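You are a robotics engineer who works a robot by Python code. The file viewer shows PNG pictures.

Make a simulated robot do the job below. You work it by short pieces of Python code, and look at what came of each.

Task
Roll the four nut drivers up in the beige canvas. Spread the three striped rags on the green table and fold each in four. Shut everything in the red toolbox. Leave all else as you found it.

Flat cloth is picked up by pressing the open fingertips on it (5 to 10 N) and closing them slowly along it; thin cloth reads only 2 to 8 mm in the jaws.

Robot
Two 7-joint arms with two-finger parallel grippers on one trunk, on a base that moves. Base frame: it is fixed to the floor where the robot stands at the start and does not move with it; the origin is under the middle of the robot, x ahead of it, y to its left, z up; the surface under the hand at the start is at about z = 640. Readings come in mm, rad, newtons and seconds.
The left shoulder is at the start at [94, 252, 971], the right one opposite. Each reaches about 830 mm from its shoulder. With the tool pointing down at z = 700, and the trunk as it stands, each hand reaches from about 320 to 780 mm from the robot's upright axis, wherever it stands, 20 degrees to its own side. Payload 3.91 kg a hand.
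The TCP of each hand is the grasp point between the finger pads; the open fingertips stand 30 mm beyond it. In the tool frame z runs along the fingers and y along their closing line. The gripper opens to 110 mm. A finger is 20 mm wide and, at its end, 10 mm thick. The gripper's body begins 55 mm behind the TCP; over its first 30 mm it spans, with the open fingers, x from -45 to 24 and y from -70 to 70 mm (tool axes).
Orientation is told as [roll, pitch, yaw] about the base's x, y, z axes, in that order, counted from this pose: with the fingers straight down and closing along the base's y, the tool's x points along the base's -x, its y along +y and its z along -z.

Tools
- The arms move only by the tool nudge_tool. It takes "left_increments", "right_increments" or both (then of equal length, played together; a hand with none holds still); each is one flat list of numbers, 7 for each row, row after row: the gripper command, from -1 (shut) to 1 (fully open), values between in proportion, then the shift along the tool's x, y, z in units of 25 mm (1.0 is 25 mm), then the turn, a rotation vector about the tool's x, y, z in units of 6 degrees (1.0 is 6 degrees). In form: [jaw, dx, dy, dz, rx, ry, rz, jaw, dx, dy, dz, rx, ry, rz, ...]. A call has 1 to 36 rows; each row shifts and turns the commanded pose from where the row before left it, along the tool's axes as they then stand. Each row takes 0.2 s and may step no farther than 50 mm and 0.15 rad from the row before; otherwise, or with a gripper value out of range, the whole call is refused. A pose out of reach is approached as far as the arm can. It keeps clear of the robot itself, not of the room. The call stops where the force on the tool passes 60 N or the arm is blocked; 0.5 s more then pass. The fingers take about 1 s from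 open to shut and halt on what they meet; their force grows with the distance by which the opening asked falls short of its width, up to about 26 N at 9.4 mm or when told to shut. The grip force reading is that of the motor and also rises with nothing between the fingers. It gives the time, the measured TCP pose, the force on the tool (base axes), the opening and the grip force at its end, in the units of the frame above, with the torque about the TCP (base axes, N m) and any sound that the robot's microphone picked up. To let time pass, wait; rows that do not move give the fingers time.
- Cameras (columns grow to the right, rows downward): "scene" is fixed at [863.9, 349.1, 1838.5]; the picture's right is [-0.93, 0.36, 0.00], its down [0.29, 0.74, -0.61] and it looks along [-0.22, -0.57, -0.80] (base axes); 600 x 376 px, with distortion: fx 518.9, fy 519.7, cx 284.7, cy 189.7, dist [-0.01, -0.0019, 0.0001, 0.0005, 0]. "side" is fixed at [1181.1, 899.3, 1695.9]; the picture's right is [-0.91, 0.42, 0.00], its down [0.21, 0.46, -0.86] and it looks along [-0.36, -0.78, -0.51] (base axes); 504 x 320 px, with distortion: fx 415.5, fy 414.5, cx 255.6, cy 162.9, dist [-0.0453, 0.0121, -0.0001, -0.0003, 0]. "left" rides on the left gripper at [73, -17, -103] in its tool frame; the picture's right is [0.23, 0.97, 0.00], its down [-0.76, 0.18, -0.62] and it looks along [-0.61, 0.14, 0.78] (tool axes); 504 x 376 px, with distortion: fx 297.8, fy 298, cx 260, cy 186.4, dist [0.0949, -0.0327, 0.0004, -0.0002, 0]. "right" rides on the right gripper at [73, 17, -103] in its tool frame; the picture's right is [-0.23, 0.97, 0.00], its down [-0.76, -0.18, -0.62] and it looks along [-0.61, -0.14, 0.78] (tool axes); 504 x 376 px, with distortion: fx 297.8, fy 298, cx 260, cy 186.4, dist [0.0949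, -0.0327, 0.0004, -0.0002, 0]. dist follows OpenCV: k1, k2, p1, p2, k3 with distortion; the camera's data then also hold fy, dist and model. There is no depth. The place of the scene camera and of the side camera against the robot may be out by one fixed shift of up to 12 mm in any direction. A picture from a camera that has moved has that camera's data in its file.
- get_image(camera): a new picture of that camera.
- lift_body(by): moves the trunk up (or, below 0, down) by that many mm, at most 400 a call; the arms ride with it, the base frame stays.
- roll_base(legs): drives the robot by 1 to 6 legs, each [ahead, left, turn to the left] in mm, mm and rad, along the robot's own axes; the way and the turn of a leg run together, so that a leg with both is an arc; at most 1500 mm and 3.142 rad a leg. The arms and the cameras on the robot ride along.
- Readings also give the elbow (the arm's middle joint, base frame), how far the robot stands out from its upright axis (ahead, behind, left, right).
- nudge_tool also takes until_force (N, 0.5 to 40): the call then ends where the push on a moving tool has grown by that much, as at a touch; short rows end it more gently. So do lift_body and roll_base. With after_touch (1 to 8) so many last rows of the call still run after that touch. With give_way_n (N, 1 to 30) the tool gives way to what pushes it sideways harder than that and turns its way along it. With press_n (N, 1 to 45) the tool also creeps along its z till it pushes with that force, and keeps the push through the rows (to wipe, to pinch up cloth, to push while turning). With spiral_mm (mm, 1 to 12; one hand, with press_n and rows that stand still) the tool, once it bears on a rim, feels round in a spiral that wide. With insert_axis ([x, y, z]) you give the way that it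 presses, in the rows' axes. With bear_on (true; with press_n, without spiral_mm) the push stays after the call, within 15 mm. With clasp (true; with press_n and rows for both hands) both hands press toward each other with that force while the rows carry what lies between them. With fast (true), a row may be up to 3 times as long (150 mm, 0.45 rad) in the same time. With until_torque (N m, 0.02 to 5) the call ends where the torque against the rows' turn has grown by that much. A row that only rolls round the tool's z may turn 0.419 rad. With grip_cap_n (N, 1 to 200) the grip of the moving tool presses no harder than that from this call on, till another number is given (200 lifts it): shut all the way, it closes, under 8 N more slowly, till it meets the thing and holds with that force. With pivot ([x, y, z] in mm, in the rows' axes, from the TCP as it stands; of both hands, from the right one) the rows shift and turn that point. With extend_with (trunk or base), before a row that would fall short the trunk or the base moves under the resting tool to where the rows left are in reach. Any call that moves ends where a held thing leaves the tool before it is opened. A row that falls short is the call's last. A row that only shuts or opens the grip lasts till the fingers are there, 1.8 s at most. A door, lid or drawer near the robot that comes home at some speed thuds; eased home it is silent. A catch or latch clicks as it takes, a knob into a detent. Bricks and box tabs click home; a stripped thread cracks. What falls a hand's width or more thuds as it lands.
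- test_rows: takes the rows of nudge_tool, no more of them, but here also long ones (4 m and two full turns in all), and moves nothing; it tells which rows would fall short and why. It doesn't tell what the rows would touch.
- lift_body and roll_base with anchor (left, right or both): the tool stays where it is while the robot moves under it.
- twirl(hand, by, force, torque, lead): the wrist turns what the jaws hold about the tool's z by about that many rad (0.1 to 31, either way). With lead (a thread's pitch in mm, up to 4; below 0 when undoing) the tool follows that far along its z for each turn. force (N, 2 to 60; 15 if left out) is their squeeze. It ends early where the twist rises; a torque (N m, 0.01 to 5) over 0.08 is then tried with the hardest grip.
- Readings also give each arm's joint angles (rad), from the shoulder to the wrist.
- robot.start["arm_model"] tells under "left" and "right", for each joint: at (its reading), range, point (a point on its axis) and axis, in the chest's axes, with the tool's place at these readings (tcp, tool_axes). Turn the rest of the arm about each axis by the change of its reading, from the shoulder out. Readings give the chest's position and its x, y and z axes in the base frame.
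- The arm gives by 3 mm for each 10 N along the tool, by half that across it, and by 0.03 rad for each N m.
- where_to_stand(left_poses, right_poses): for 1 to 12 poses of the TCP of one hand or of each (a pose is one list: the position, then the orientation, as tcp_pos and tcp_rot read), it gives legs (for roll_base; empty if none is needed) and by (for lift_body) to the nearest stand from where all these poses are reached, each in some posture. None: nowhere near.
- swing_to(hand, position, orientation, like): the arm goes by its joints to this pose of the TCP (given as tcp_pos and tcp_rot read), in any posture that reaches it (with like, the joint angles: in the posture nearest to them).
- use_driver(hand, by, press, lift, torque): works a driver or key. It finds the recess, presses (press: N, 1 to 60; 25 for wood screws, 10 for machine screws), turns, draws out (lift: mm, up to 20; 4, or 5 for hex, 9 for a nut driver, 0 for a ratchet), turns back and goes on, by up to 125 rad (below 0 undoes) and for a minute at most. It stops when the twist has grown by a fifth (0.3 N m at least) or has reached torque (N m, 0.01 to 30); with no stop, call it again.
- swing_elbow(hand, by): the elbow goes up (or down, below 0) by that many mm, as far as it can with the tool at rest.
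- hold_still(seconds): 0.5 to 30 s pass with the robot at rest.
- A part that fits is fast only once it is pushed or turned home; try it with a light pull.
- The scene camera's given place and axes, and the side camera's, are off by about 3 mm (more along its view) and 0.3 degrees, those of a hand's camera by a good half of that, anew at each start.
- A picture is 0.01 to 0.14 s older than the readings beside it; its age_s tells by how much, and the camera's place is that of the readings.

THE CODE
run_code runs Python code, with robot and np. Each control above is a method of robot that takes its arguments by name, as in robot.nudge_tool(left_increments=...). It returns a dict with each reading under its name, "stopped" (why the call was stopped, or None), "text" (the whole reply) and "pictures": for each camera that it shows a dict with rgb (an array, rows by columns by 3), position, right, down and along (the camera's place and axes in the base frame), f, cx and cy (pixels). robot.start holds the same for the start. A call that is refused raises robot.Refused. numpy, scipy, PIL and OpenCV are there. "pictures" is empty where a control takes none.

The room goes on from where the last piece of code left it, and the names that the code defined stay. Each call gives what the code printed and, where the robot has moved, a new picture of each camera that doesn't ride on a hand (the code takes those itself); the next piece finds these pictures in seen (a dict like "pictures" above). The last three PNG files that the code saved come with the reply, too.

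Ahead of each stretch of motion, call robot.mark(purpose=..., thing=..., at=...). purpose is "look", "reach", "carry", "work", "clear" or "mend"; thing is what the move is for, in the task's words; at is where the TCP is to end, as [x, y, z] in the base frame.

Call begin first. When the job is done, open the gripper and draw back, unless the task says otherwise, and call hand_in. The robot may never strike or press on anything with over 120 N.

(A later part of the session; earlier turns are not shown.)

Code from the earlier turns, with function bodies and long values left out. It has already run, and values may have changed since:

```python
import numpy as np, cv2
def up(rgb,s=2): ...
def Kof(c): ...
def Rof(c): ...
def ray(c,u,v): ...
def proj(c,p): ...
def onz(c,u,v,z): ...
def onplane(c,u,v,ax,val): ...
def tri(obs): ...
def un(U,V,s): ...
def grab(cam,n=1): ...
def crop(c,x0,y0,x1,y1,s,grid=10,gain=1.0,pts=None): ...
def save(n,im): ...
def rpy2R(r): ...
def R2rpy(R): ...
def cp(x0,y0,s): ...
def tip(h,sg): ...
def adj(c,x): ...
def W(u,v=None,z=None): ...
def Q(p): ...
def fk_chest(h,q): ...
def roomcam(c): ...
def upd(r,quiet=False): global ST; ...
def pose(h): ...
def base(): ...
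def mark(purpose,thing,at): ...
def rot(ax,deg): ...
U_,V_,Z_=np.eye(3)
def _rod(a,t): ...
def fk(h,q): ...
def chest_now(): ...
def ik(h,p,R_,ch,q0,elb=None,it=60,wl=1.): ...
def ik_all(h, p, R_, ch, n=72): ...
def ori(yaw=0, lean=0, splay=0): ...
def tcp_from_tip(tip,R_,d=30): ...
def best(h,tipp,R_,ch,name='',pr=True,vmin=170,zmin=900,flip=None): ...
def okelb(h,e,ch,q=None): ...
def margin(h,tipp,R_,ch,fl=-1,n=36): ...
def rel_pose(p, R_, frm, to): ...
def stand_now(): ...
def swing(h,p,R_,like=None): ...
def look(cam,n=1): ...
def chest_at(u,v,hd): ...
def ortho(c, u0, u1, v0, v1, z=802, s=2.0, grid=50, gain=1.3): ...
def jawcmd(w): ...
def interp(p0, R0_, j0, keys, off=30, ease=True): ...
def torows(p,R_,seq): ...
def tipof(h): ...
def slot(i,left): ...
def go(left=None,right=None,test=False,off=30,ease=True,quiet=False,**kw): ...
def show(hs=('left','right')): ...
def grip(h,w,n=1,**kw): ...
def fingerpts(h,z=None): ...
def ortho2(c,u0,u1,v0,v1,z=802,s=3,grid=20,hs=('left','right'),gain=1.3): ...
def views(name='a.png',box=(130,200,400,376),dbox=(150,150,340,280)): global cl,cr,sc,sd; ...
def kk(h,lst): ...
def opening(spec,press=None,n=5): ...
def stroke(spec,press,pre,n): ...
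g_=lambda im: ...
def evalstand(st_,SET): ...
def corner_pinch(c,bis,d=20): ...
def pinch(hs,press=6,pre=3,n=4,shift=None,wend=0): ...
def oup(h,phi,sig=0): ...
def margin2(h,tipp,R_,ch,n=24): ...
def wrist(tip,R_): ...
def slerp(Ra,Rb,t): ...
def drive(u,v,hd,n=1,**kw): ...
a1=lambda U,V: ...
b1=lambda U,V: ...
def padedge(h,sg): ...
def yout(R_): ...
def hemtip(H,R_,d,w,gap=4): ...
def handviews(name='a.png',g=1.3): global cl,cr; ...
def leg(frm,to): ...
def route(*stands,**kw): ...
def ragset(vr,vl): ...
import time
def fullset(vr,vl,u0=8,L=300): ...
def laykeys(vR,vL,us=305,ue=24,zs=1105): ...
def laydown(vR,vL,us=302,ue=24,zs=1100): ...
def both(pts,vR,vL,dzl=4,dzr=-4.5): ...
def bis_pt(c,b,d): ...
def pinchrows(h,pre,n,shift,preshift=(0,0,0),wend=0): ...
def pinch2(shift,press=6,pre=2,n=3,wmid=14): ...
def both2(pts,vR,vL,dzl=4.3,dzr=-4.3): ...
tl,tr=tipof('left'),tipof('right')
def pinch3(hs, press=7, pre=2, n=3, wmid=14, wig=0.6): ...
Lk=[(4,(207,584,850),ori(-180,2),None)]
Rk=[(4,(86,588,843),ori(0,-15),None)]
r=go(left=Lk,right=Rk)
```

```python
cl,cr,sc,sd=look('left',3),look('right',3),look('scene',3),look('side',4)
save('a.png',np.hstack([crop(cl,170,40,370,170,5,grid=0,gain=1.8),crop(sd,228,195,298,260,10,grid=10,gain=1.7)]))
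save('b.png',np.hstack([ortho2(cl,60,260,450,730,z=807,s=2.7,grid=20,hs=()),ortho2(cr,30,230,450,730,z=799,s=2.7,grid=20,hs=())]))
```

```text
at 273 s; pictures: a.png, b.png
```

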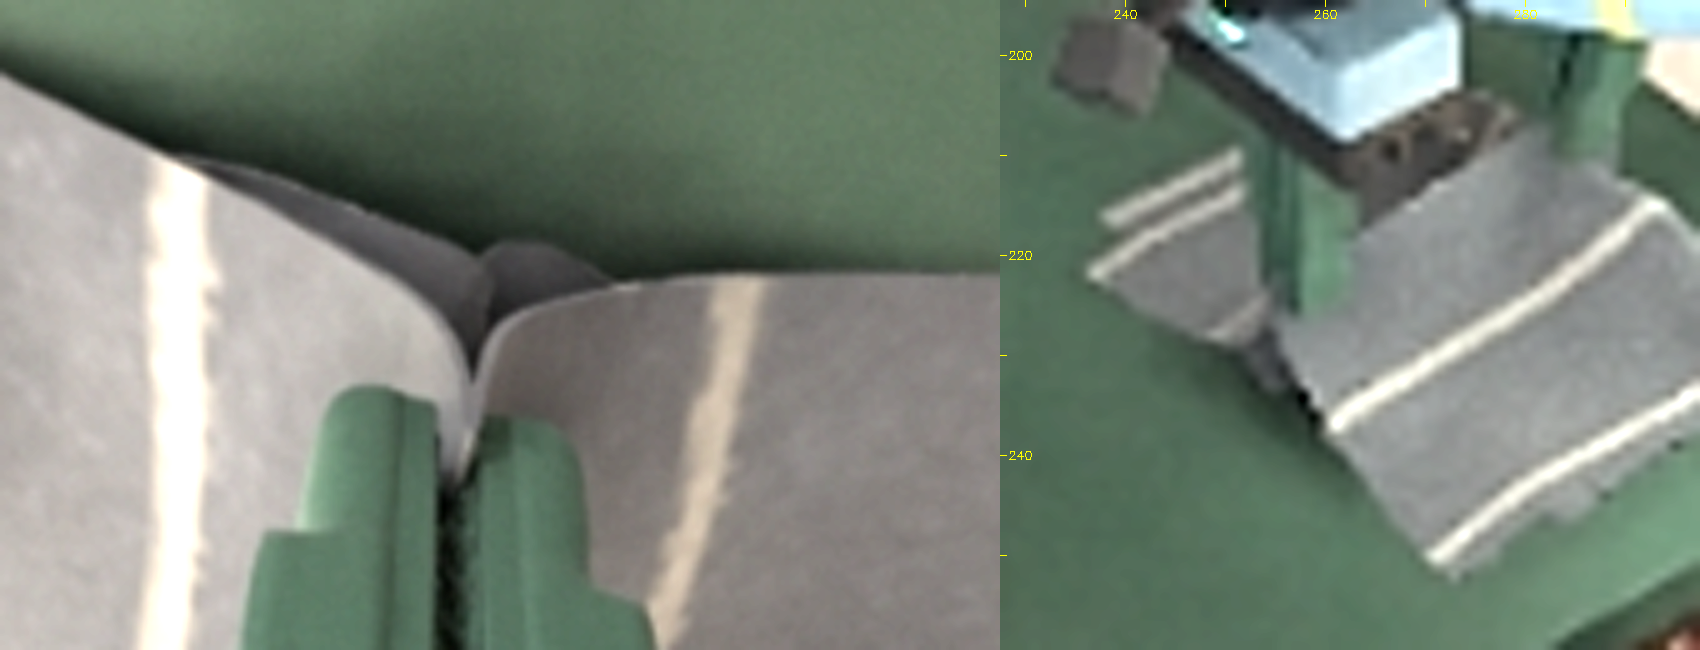

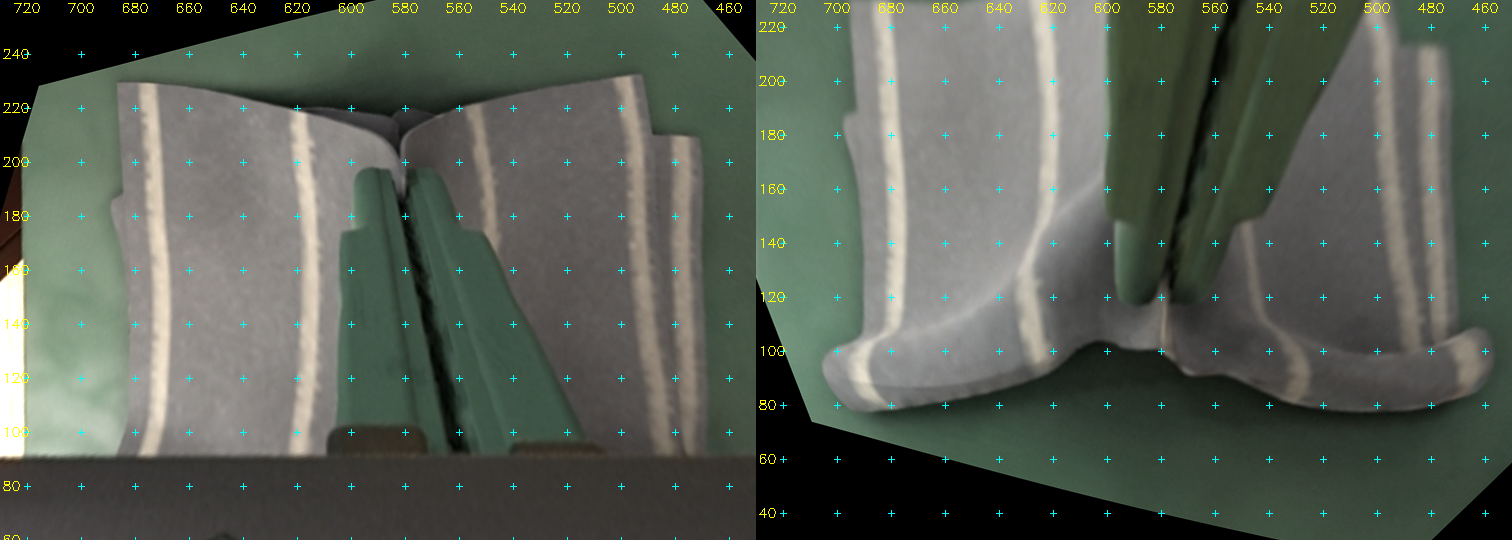

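```python
r=go(left=[(3,(214,580,880),ori(-180,0),None)],right=[(3,(93,583,872),ori(0,-20),None)])
cl,cr,sc,sd=look('left',3),look('right',3),look('scene',3),look('side',4)
save('a.png',np.hstack([crop(cl,60,0,460,230,2.6,grid=0,gain=1.6),crop(sd,228,190,298,250,10,grid=10,gain=1.7)[:598]]))
save('b.png',crop(cr,60,0,504,250,2.6,grid=0,gain=1.6))
```

```text
t 274.0 stopped: None | base [-274.7  633.2] -8.0
  left tip [213.1 580.1 879.6] z [0.0, -0.0, -1.0] F [-6.4 -5.8 -0.3] w 2.6 g 25.5 elb [  91.  864. 1105.] q [1.4, 0.2, -1.4, 1.3, 1.1, -1.6, -1.9]
  right tip [ 92.9 582.7 870.9] z [0.34, 0.0, -0.94] F [ 1.1 -2.5 -0.9] w 2.2 g 26.0 elb [-158.  378.  929.] q [0.6, 0.0, -0.9, 2.0, 0.0, -1.9, 0.8]
  >> stops so far: 1, the hardest at 111 N
    left None tip [213.1 580.1 879.6] miss [-1.   0.1 -0.4] 0.2
    right None tip [ 92.9 582.7 870.9] miss [ 0.1 -0.3 -1. ] 0.5
at 274 s; pictures: scene, side, a.png, b.png
```

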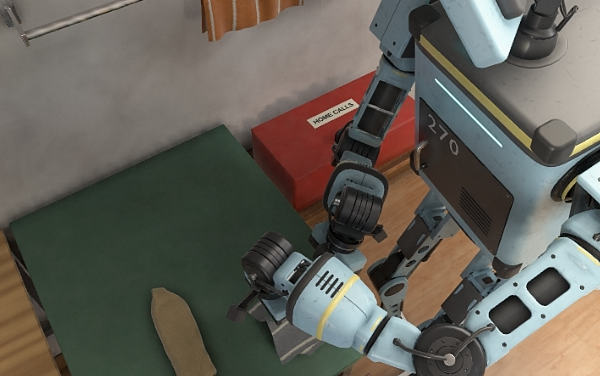

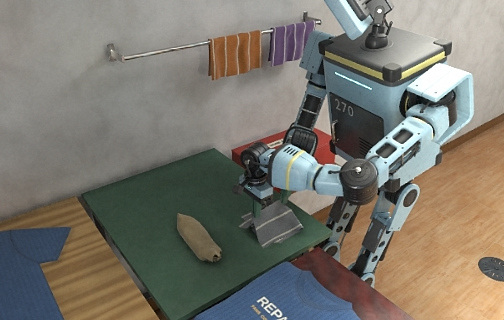

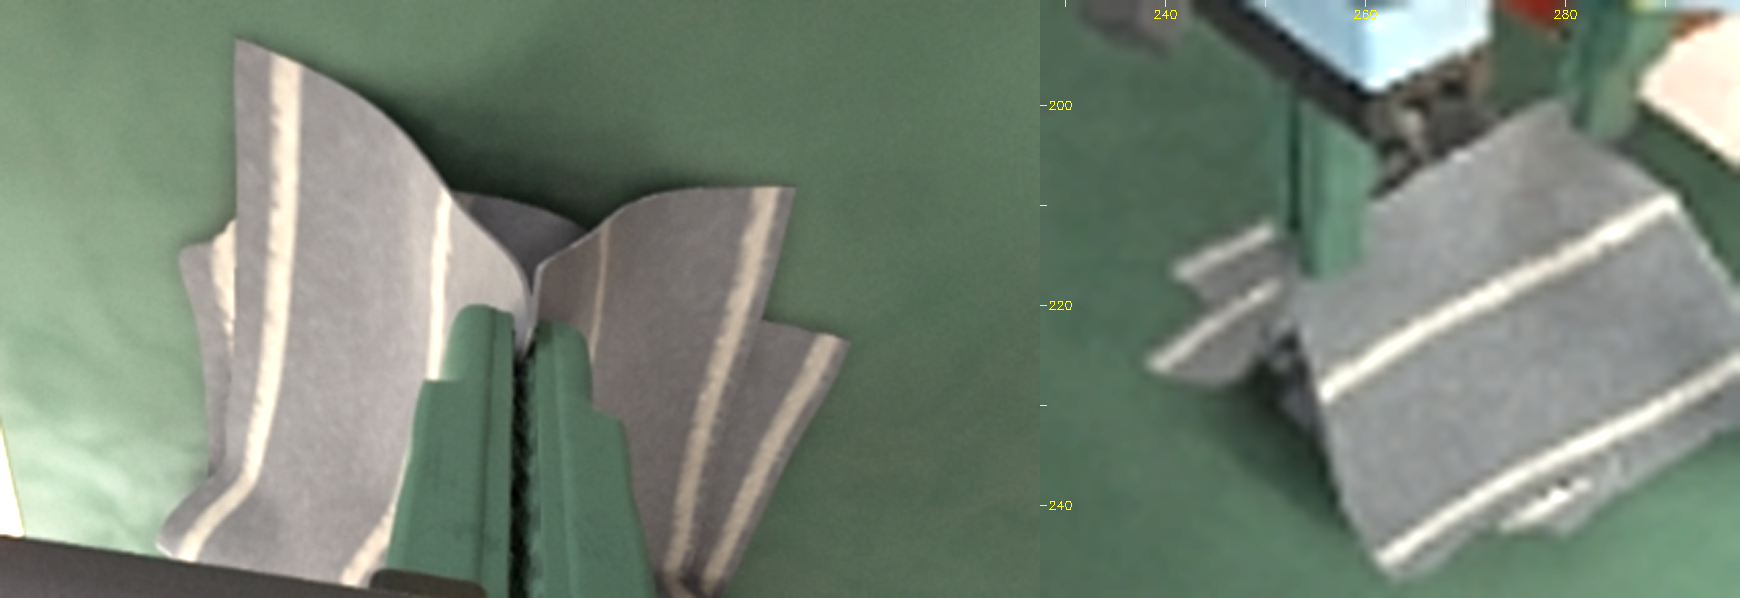

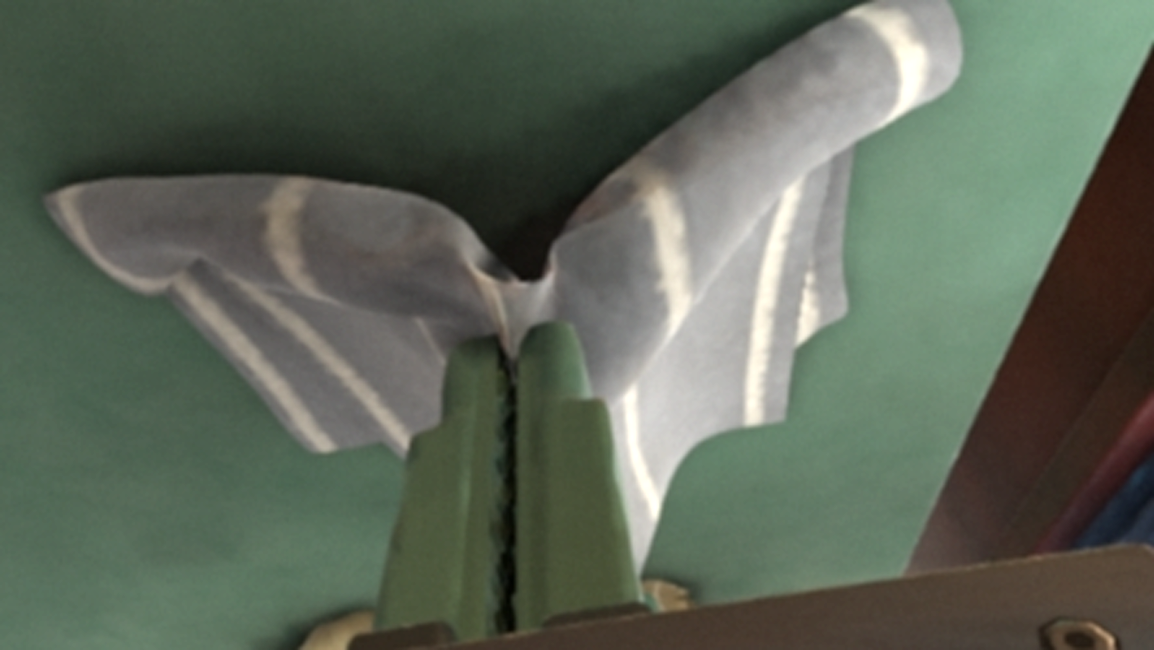

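```python
save('b.png',np.hstack([ortho2(cl,60,280,450,730,z=806,s=2.7,grid=20,hs=(),gain=1.6),ortho2(cr,40,260,450,730,z=798,s=2.7,grid=20,hs=(),gain=1.6)]))
save('a.png',np.hstack([crop(sc,230,290,340,376,7,grid=10,gain=1.7),crop(sd,225,185,315,271,7,grid=10,gain=1.7)]))
```

```text
at 274 s; pictures: b.png, a.png
```

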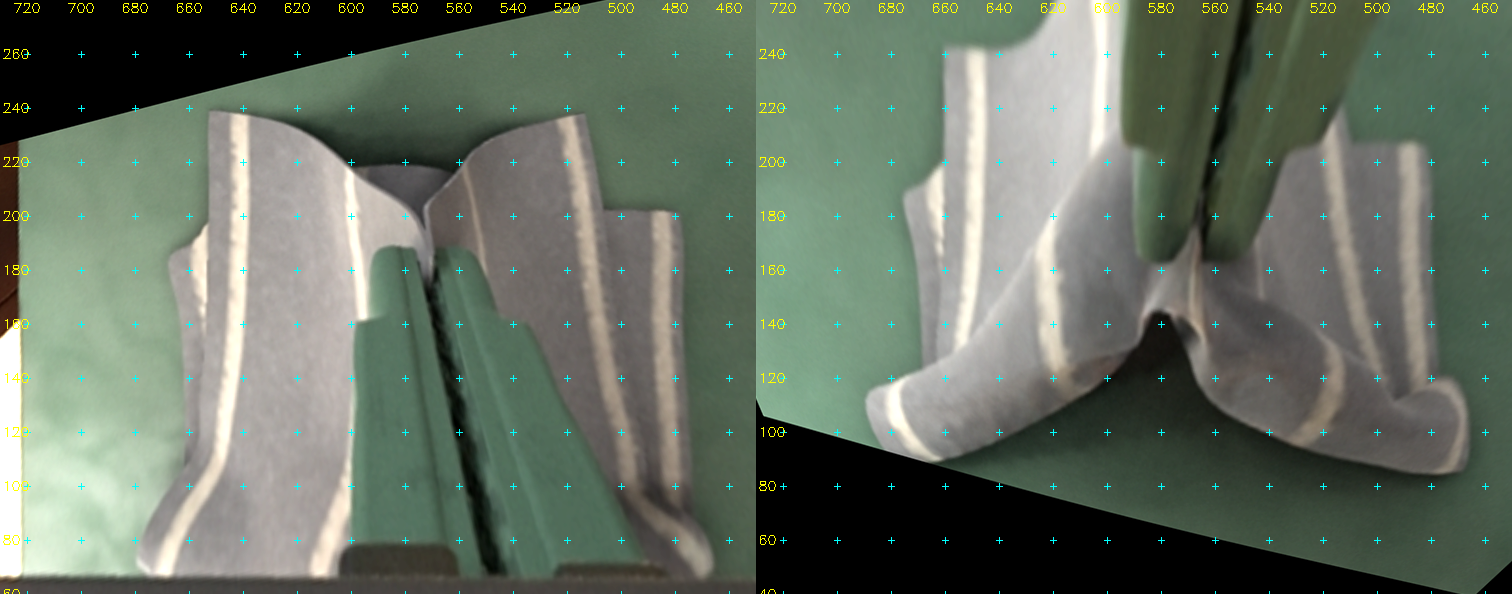

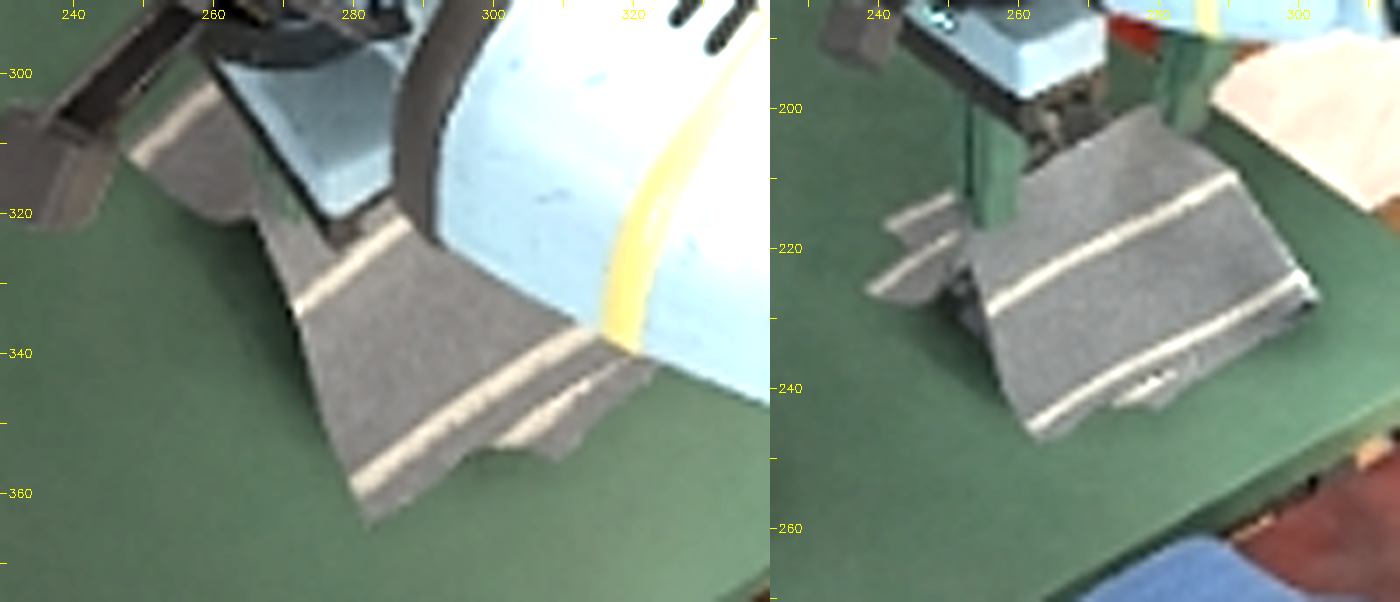

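```python
mark('mend','grey striped rag, second fold',(135,580,858))
r=go(left=[(5,(194,579,832),ori(-180,3),None)],right=[(5,(73,582,824),ori(0,-12),None)])
cl,cr,sc,sd=look('left',2),look('right',2),look('scene',2),look('side',3)
save('a.png',np.hstack([crop(cl,20,0,484,230,2.2,grid=0,gain=1.6),crop(sd,228,195,308,255,8.5,grid=10,gain=1.7)[:506]]))
save('b.png',np.hstack([ortho2(cl,60,280,450,730,z=806,s=2.7,grid=20,hs=(),gain=1.6),ortho2(cr,20,240,450,730,z=798,s=2.7,grid=20,hs=(),gain=1.6)]))
```

```text
t 276.1 stopped: None | base [-274.6  633.3] -8.0
  left tip [195.1 578.2 832.9] z [-0.05, -0.0, -1.0] F [-5.8 -5.7 -0.4] w 2.6 g 24.6 elb [  80.  858. 1082.] q [1.3, 0.2, -1.4, 1.3, 1.1, -1.5, -1.9]
  right tip [ 73.1 581.8 824.7] z [0.21, -0.0, -0.98] F [ 0.8 -2.4 -0.5] w 2.2 g 26.0 elb [-174.  381.  922.] q [0.5, 0.0, -0.9, 1.9, 0.1, -1.9, 0.8]
  >> stops so far: 1, the hardest at 111 N
    left None tip [195.1 578.2 832.9] miss [ 1.1 -0.7  0.9] 0.2
    right None tip [ 73.1 581.8 824.7] miss [ 0.1 -0.1  0.7] 0.2
at 276 s; pictures: scene, side, a.png, b.png
```

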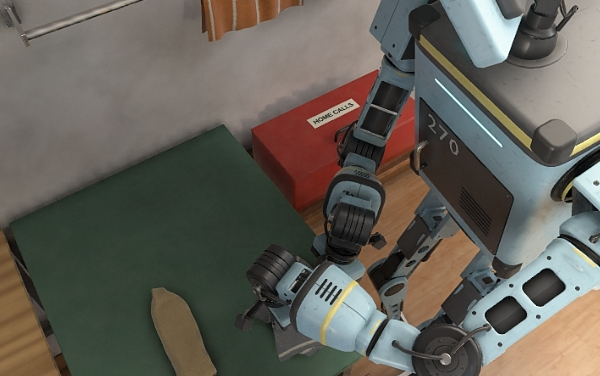

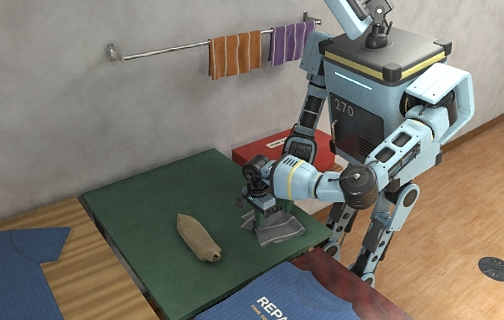

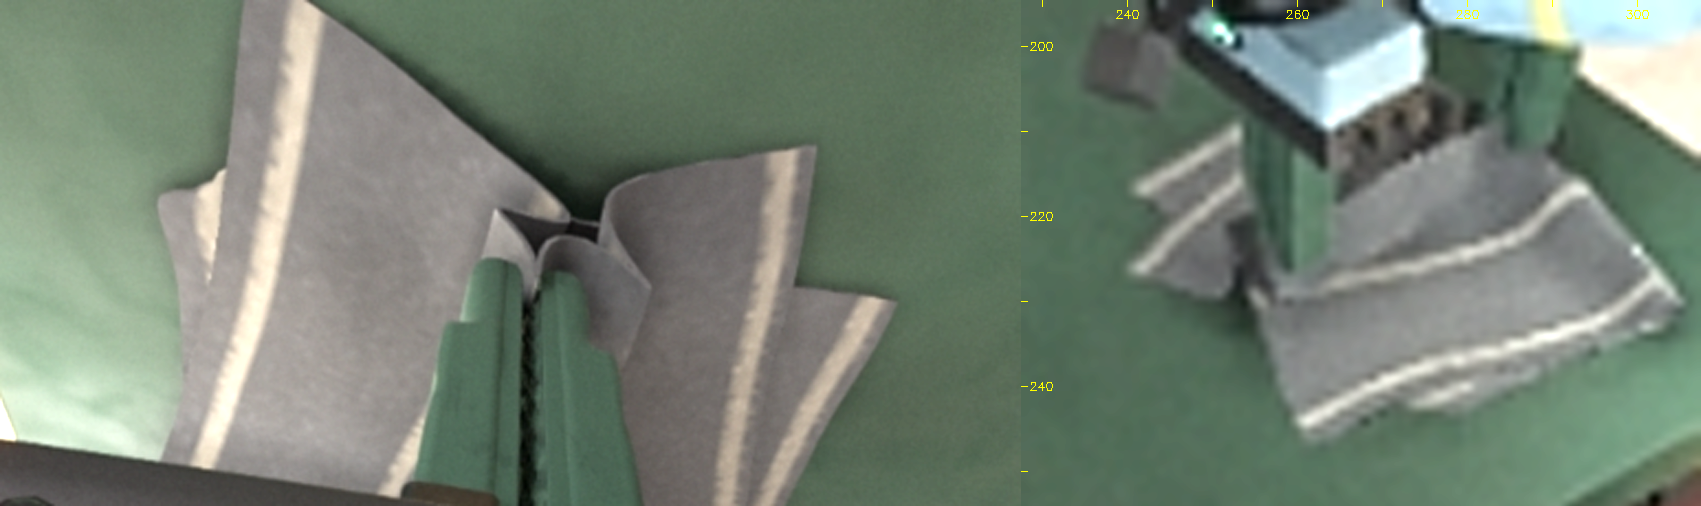

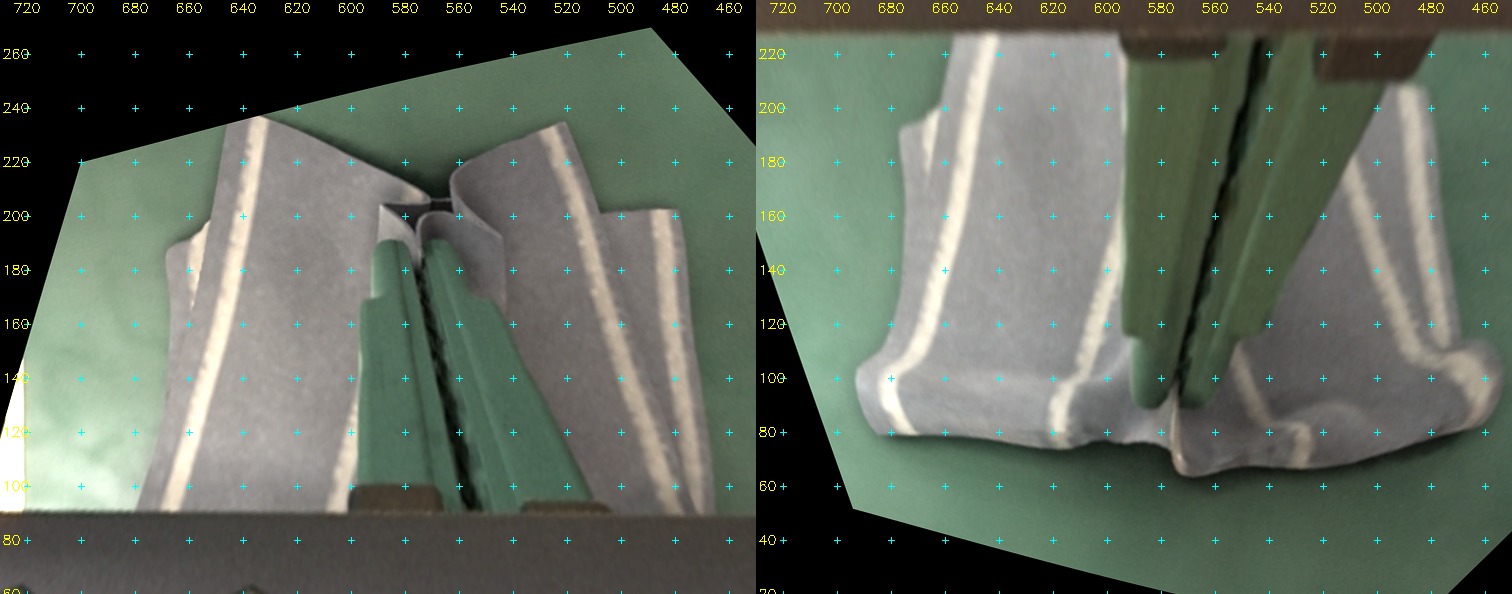

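```python
Lk=[(2,(195,579,842),None,34),(3,(200,600,875),ori(-158,0,4),48),(6,(208,645,860),ori(-92,0,12),48)]
Rk=[(2,(73,581,835),None,34),(3,(90,560,868),ori(22,-10,-4),48),(6,(200,515,852),ori(88,0,-12),48)]
r=go(left=Lk,right=Rk,test=True)
if 'every row' in r['text']:
    mark('mend','corners of the grey striped rag',(204,580,885))
    r=go(left=Lk,right=Rk)
    views(box=(200,220,400,376),dbox=(200,160,340,280))
    save('b.png',np.hstack([ortho2(cl,100,280,470,730,z=807,s=3,grid=20,hs=('left',),gain=1.5),ortho2(cr,100,280,450,710,z=799,s=3,grid=20,hs=('right',),gain=1.5)]))
```

```text
13 rows: every row is in reach
t 279.2 stopped: None | base [-274.6  633.3] -8.0
  left tip [208.6 645.8 859.5] z [-0.0, -0.2, -0.98] F [-4.  -4.8 -0.2] w 48.3 g 0.1 elb [  47.  951. 1046.] q [1.1, 0.4, -1.1, 1.6, 1.0, -1.5, -0.5]
  right tip [199.9 515.5 852.5] z [-0.0, 0.21, -0.98] F [ 2.3 -3.4 -2.3] w 48.5 g 0.0 elb [ -49.  296. 1015.] q [1.0, 0.2, -0.9, 1.4, 0.9, -1.7, -0.8]
  >> stops so far: 1, the hardest at 111 N
    left None tip [208.6 645.8 859.5] miss [ 0.6  0.6 -0.4] 0.5
    right None tip [199.9 515.5 852.5] miss [-0.   0.6  0.5] 0.1
at 279 s; pictures: scene, side, a.png, b.png
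```

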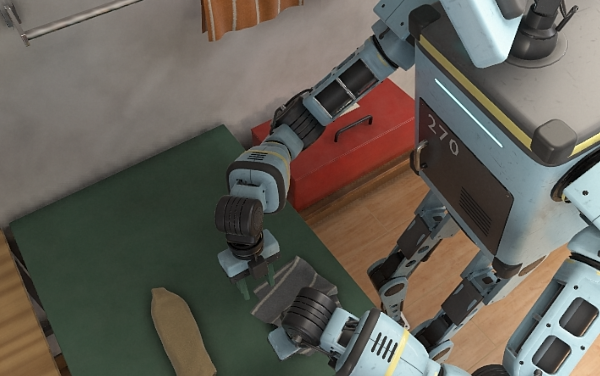

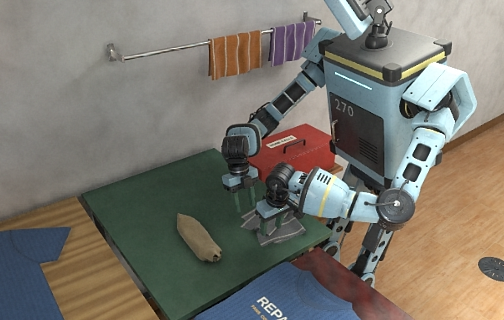

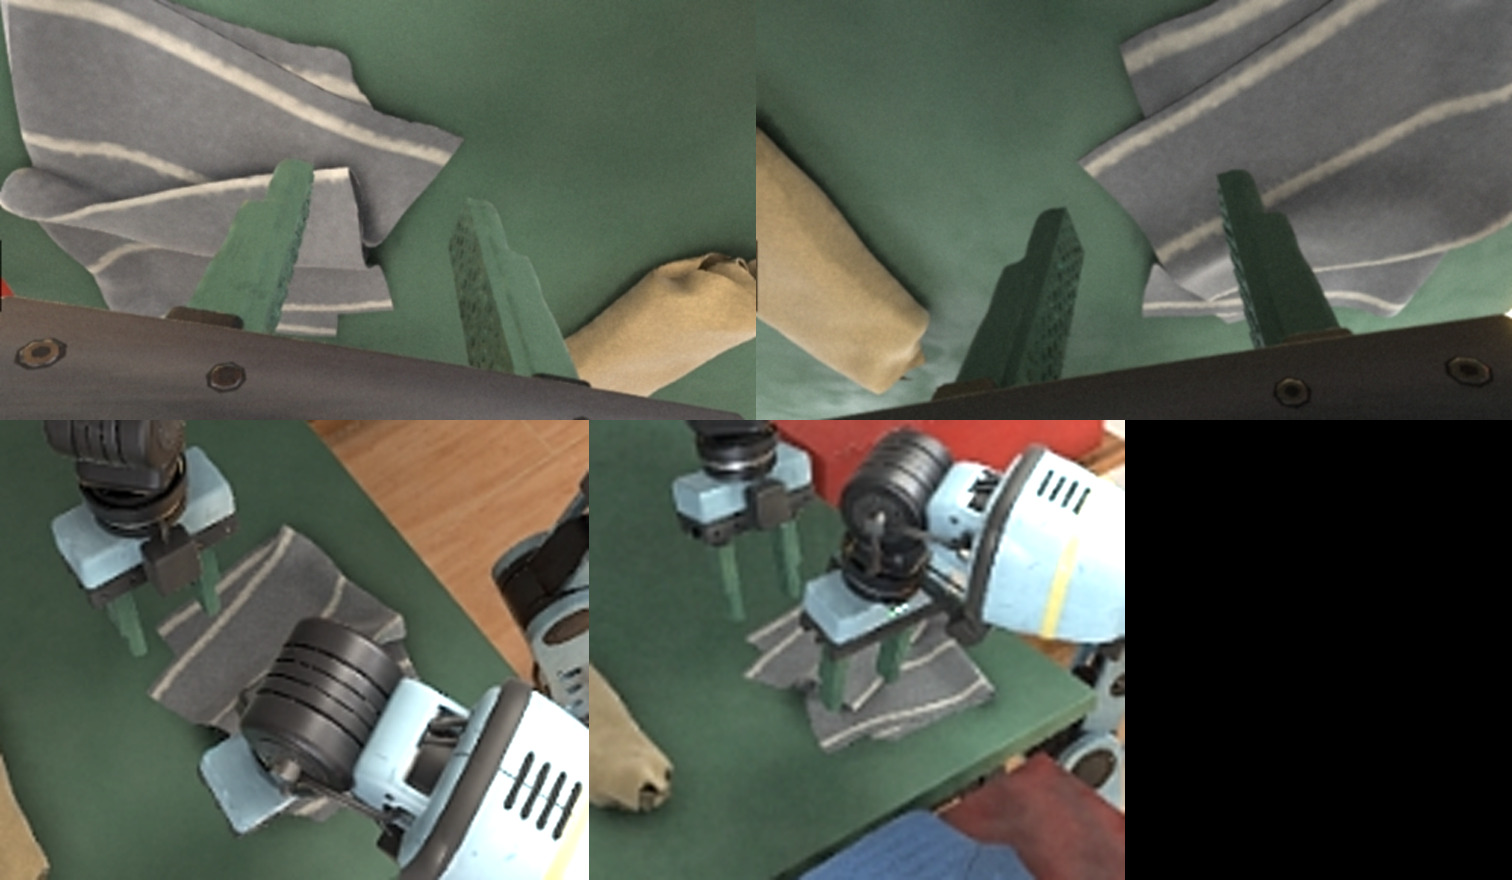

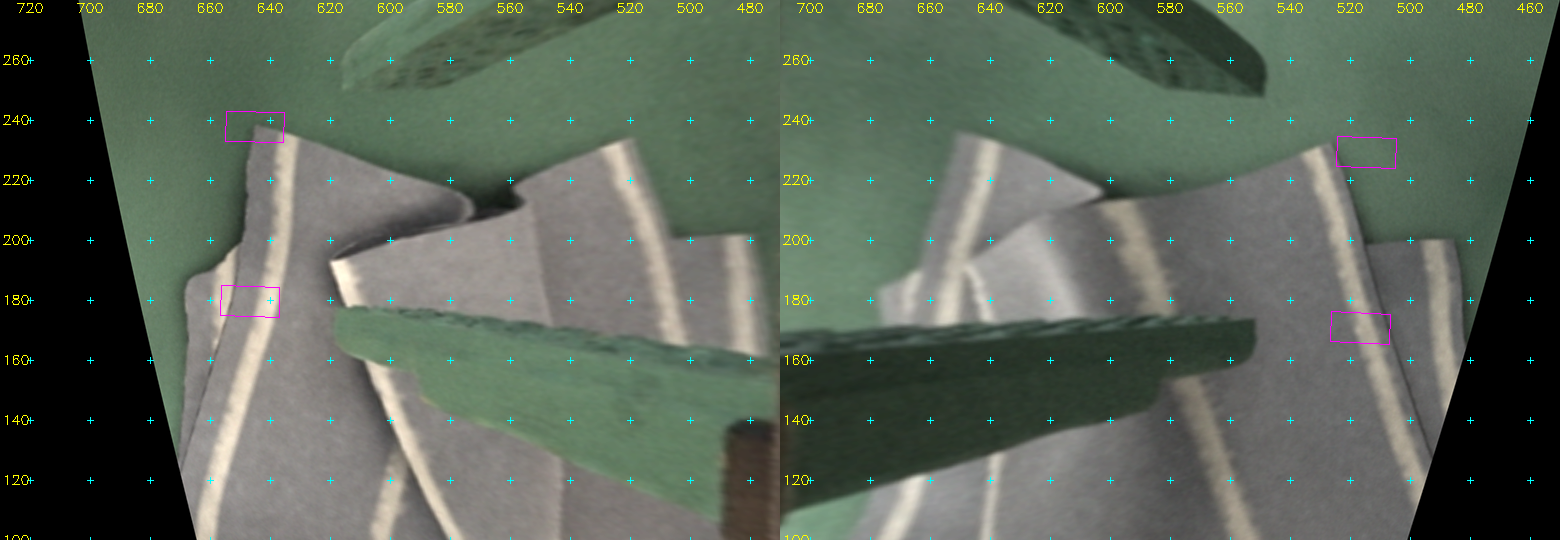

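```python
Lk=[(4,(203.5,640,810),ori(-95,4,6),48)]; Rk=[(4,(197.5,527,802),ori(103,4,-6),48)]
r=go(left=Lk,right=Rk,test=True)
r=go(left=Lk,right=Rk,quiet=True)
Lk=[(2,None,None,None),(5,(243,692,809),ori(-88,4,3),48)]; Rk=[(2,None,None,None),(5,(243,474,801),ori(88,4,-3),48)]
r=go(left=Lk,right=Rk,press_n=5)
cl,cr,sc,sd=look('left',2),look('right',2),look('scene',2),look('side',2)
save('b.png',np.hstack([ortho2(cl,130,310,560,740,z=806,s=3,grid=20,hs=('left',),gain=1.5),ortho2(cr,130,310,430,610,z=798,s=3,grid=20,hs=('right',),gain=1.5)]))
views(box=(190,220,390,376),dbox=(200,160,340,280))
```

```text
4 rows: every row is in reach
t 282.3 stopped: None | base [-274.6  633.3] -8.0
  left tip [242.1 688.6 807.6] z [-0.07, -0.06, -1.0] F [-5.4 -7.4  9.6] w 47.8 g 0.2 elb [  54.  931. 1048.] q [1.1, 0.4, -1.1, 1.3, 1.0, -1.6, -0.6]
  right tip [242.5 477.9 797.9] z [-0.06, 0.06, -1.0] F [ 0.9 -1.   9. ] w 47.8 g 0.1 elb [ -20.  330. 1041.] q [1.1, 0.1, -0.9, 1.0, 0.8, -1.6, -1.0]
  >> stops so far: 1, the hardest at 111 N
    left None tip [242.1 688.6 807.6] miss [-1.  -3.3 -1.4] 0.6
    right None tip [242.5 477.9 797.9] miss [-0.8  3.7 -3.1] 1.0
at 282 s; pictures: scene, side, b.png, a.png
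```

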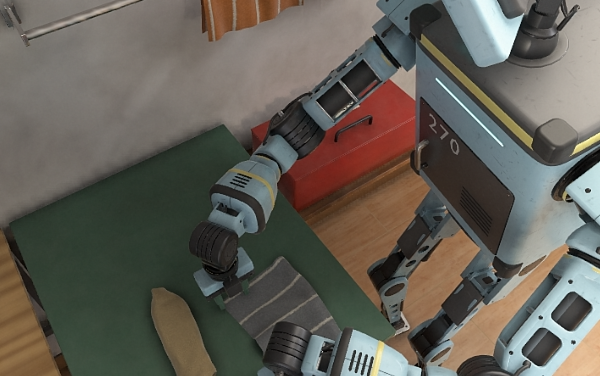

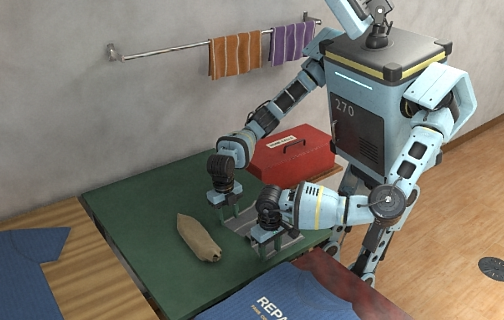

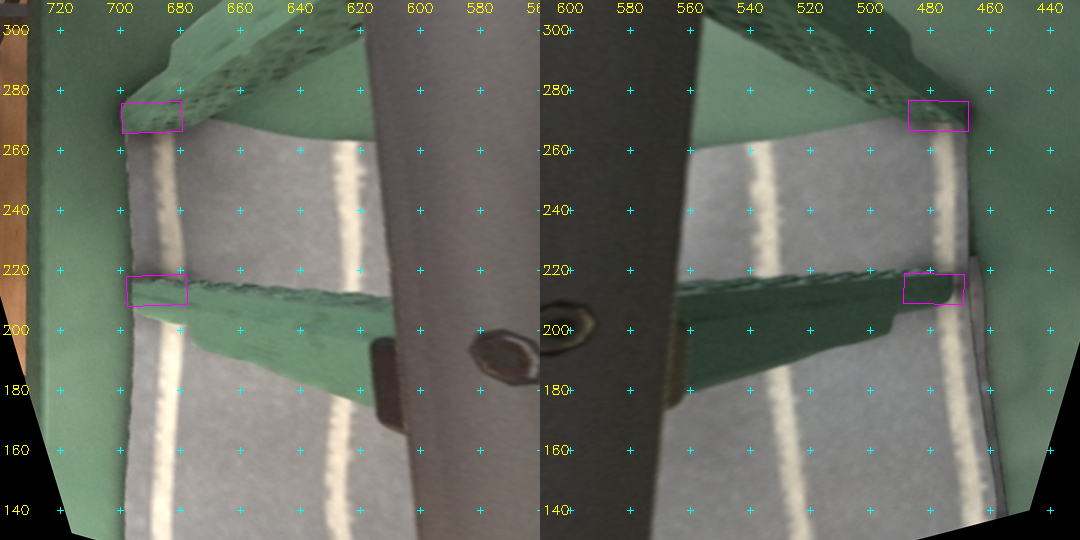

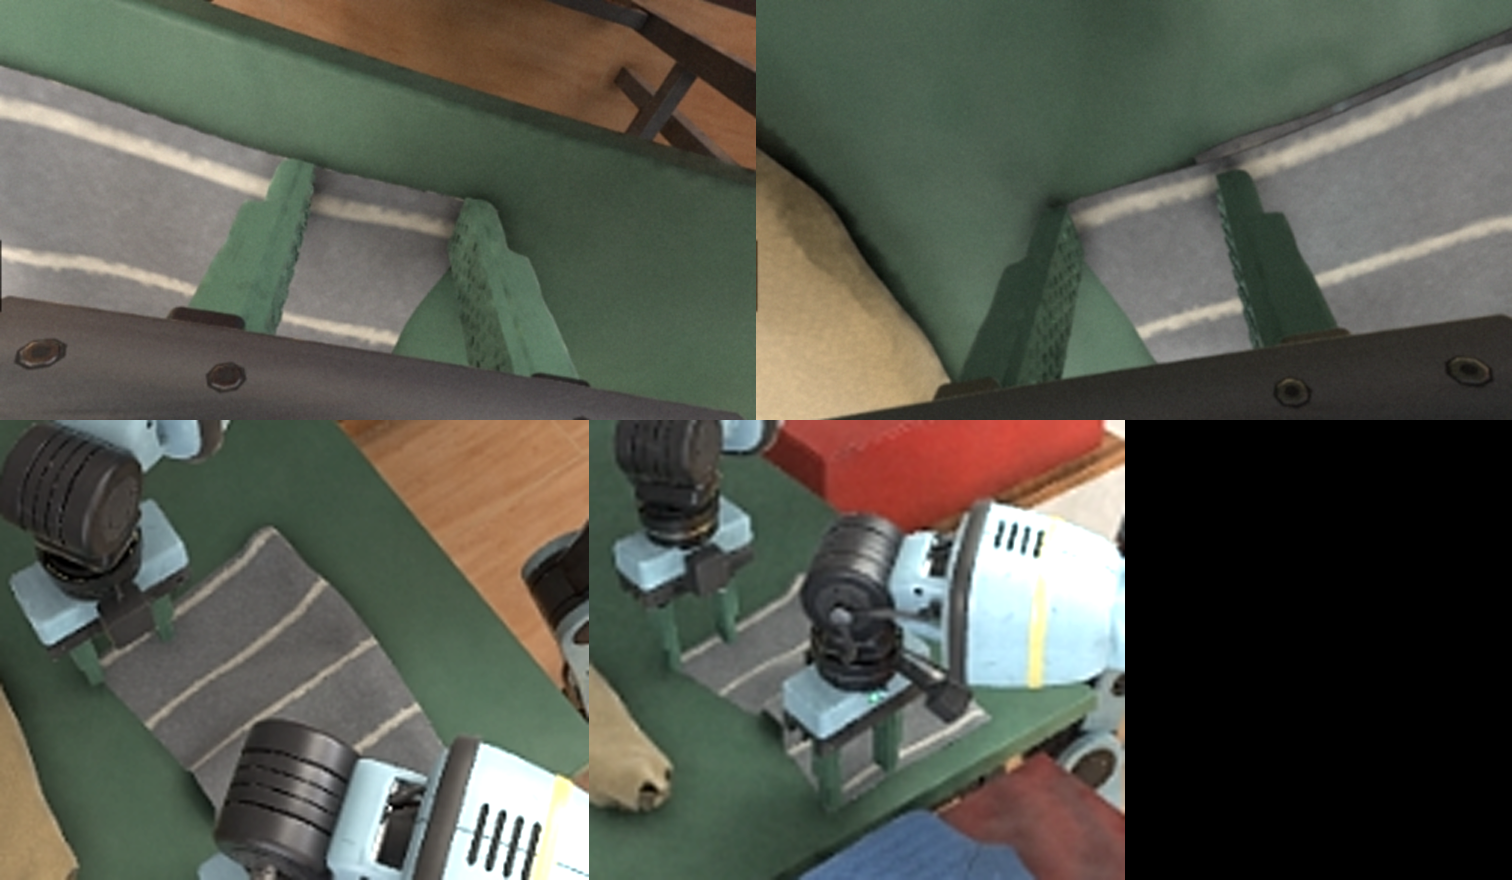

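```python
tl,tr=tipof('left'),tipof('right')
Lk=[(2,tl+(14,2,-1.5),ori(-88,.5,2),48),(4,tl+(20,2,-1.5),None,14),(1,tl+(21,2,-1.5),None,0),(3,tl+(23,2,-1.5),None,0)]
Rk=[(2,tr+(14,-2,-1),ori(88,1,-2),48),(4,tr+(20,-2,-1),None,14),(1,tr+(21,-2,-1),None,0),(3,tr+(23,-2,-1),None,0)]
r=go(left=Lk,right=Rk,press_n=6,ease=False)
handviews('a.png')
```

```text
t 284.6 stopped: None | base [-274.6  633.3] -8.0
  left tip [264.5 692.2 805.2] z [-0.02, -0.03, -1.0] F [-5.2 -5.2  4.7] w 2.6 g 26.0 elb [  59.  923. 1053.] q [1.2, 0.3, -1.1, 1.2, 1.0, -1.5, -0.6]
  right tip [265.  473.4 796.9] z [-0.03, 0.03, -1.0] F [-0.5 -3.8  7.6] w 7.0 g 4.9 elb [  -8.  345. 1054.] q [1.2, 0.0, -0.9, 0.9, 0.8, -1.5, -1.0]
  >> stops so far: 1, the hardest at 111 N
    left None tip [264.5 692.2 805.2] miss [-0.2  1.6 -0.9] 0.7
    right None tip [265.  473.4 796.9] miss [-0.1 -2.3  0. ] 1.0
at 285 s; pictures: scene, side, a.png
```

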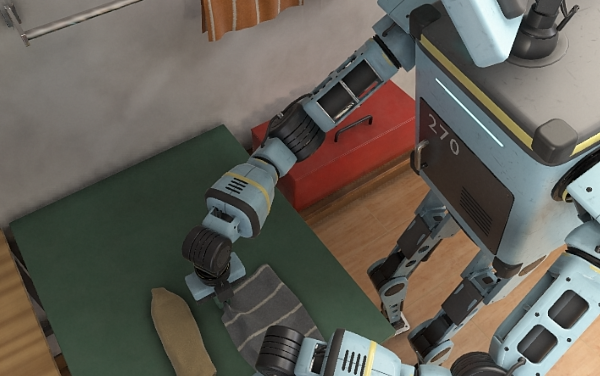

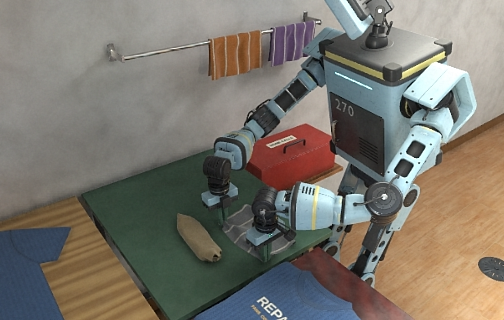

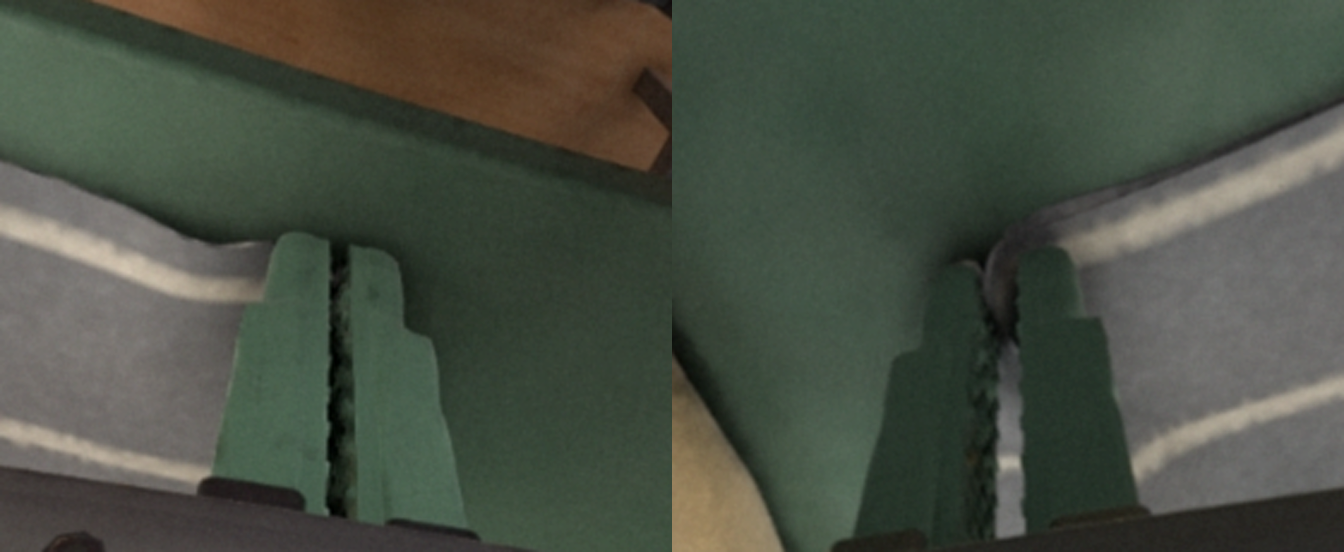

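```python
Lk=[(3,(266,694,845),ori(-90,-6,2),None),(4,(255,698,985),ori(-90,-35,4),None),(5,(312,698,1125),ori(-90,-62,5),None)]
Rk=[(3,(266,472,837),ori(90,-6,-2),None),(4,(255,469,977),ori(90,-35,-4),None),(5,(312,469,1116),ori(90,-62,-5),None)]
r=go(left=Lk,right=Rk,test=True)
mark('mend','grey striped rag',(286,583,1135))
r=go(left=Lk,right=Rk)
time.sleep(2)
views(box=(100,180,350,376),dbox=(150,110,340,290))
```

```text
12 rows: every row is in reach
t 287.6 stopped: None | base [-274.6  633.3] -8.0
  left tip [ 311.9  697.8 1122.4] z [0.88, -0.09, -0.46] F [-3.4 -4.2  0. ] w 2.6 g 25.6 elb [  72. 1007. 1130.] q [1.4, 0.6, -1.1, 2.1, 0.3, -1.6, -0.3]
  right tip [ 312.7  468.1 1111.8] z [0.88, 0.09, -0.47] F [ 2.1 -1.4 -1.8] w 6.4 g 2.4 elb [ -39.  229. 1068.] q [1.2, 0.4, -0.9, 1.9, 0.3, -1.4, -0.7]
  >> stops so far: 1, the hardest at 111 N
    left None tip [ 311.9  697.8 1122.4] miss [-0.1 -0.2 -2.7] 0.4
    right None tip [ 312.7  468.1 1111.8] miss [ 0.8 -1.  -4. ] 0.3
at 290 s; pictures: scene, side, a.png
```

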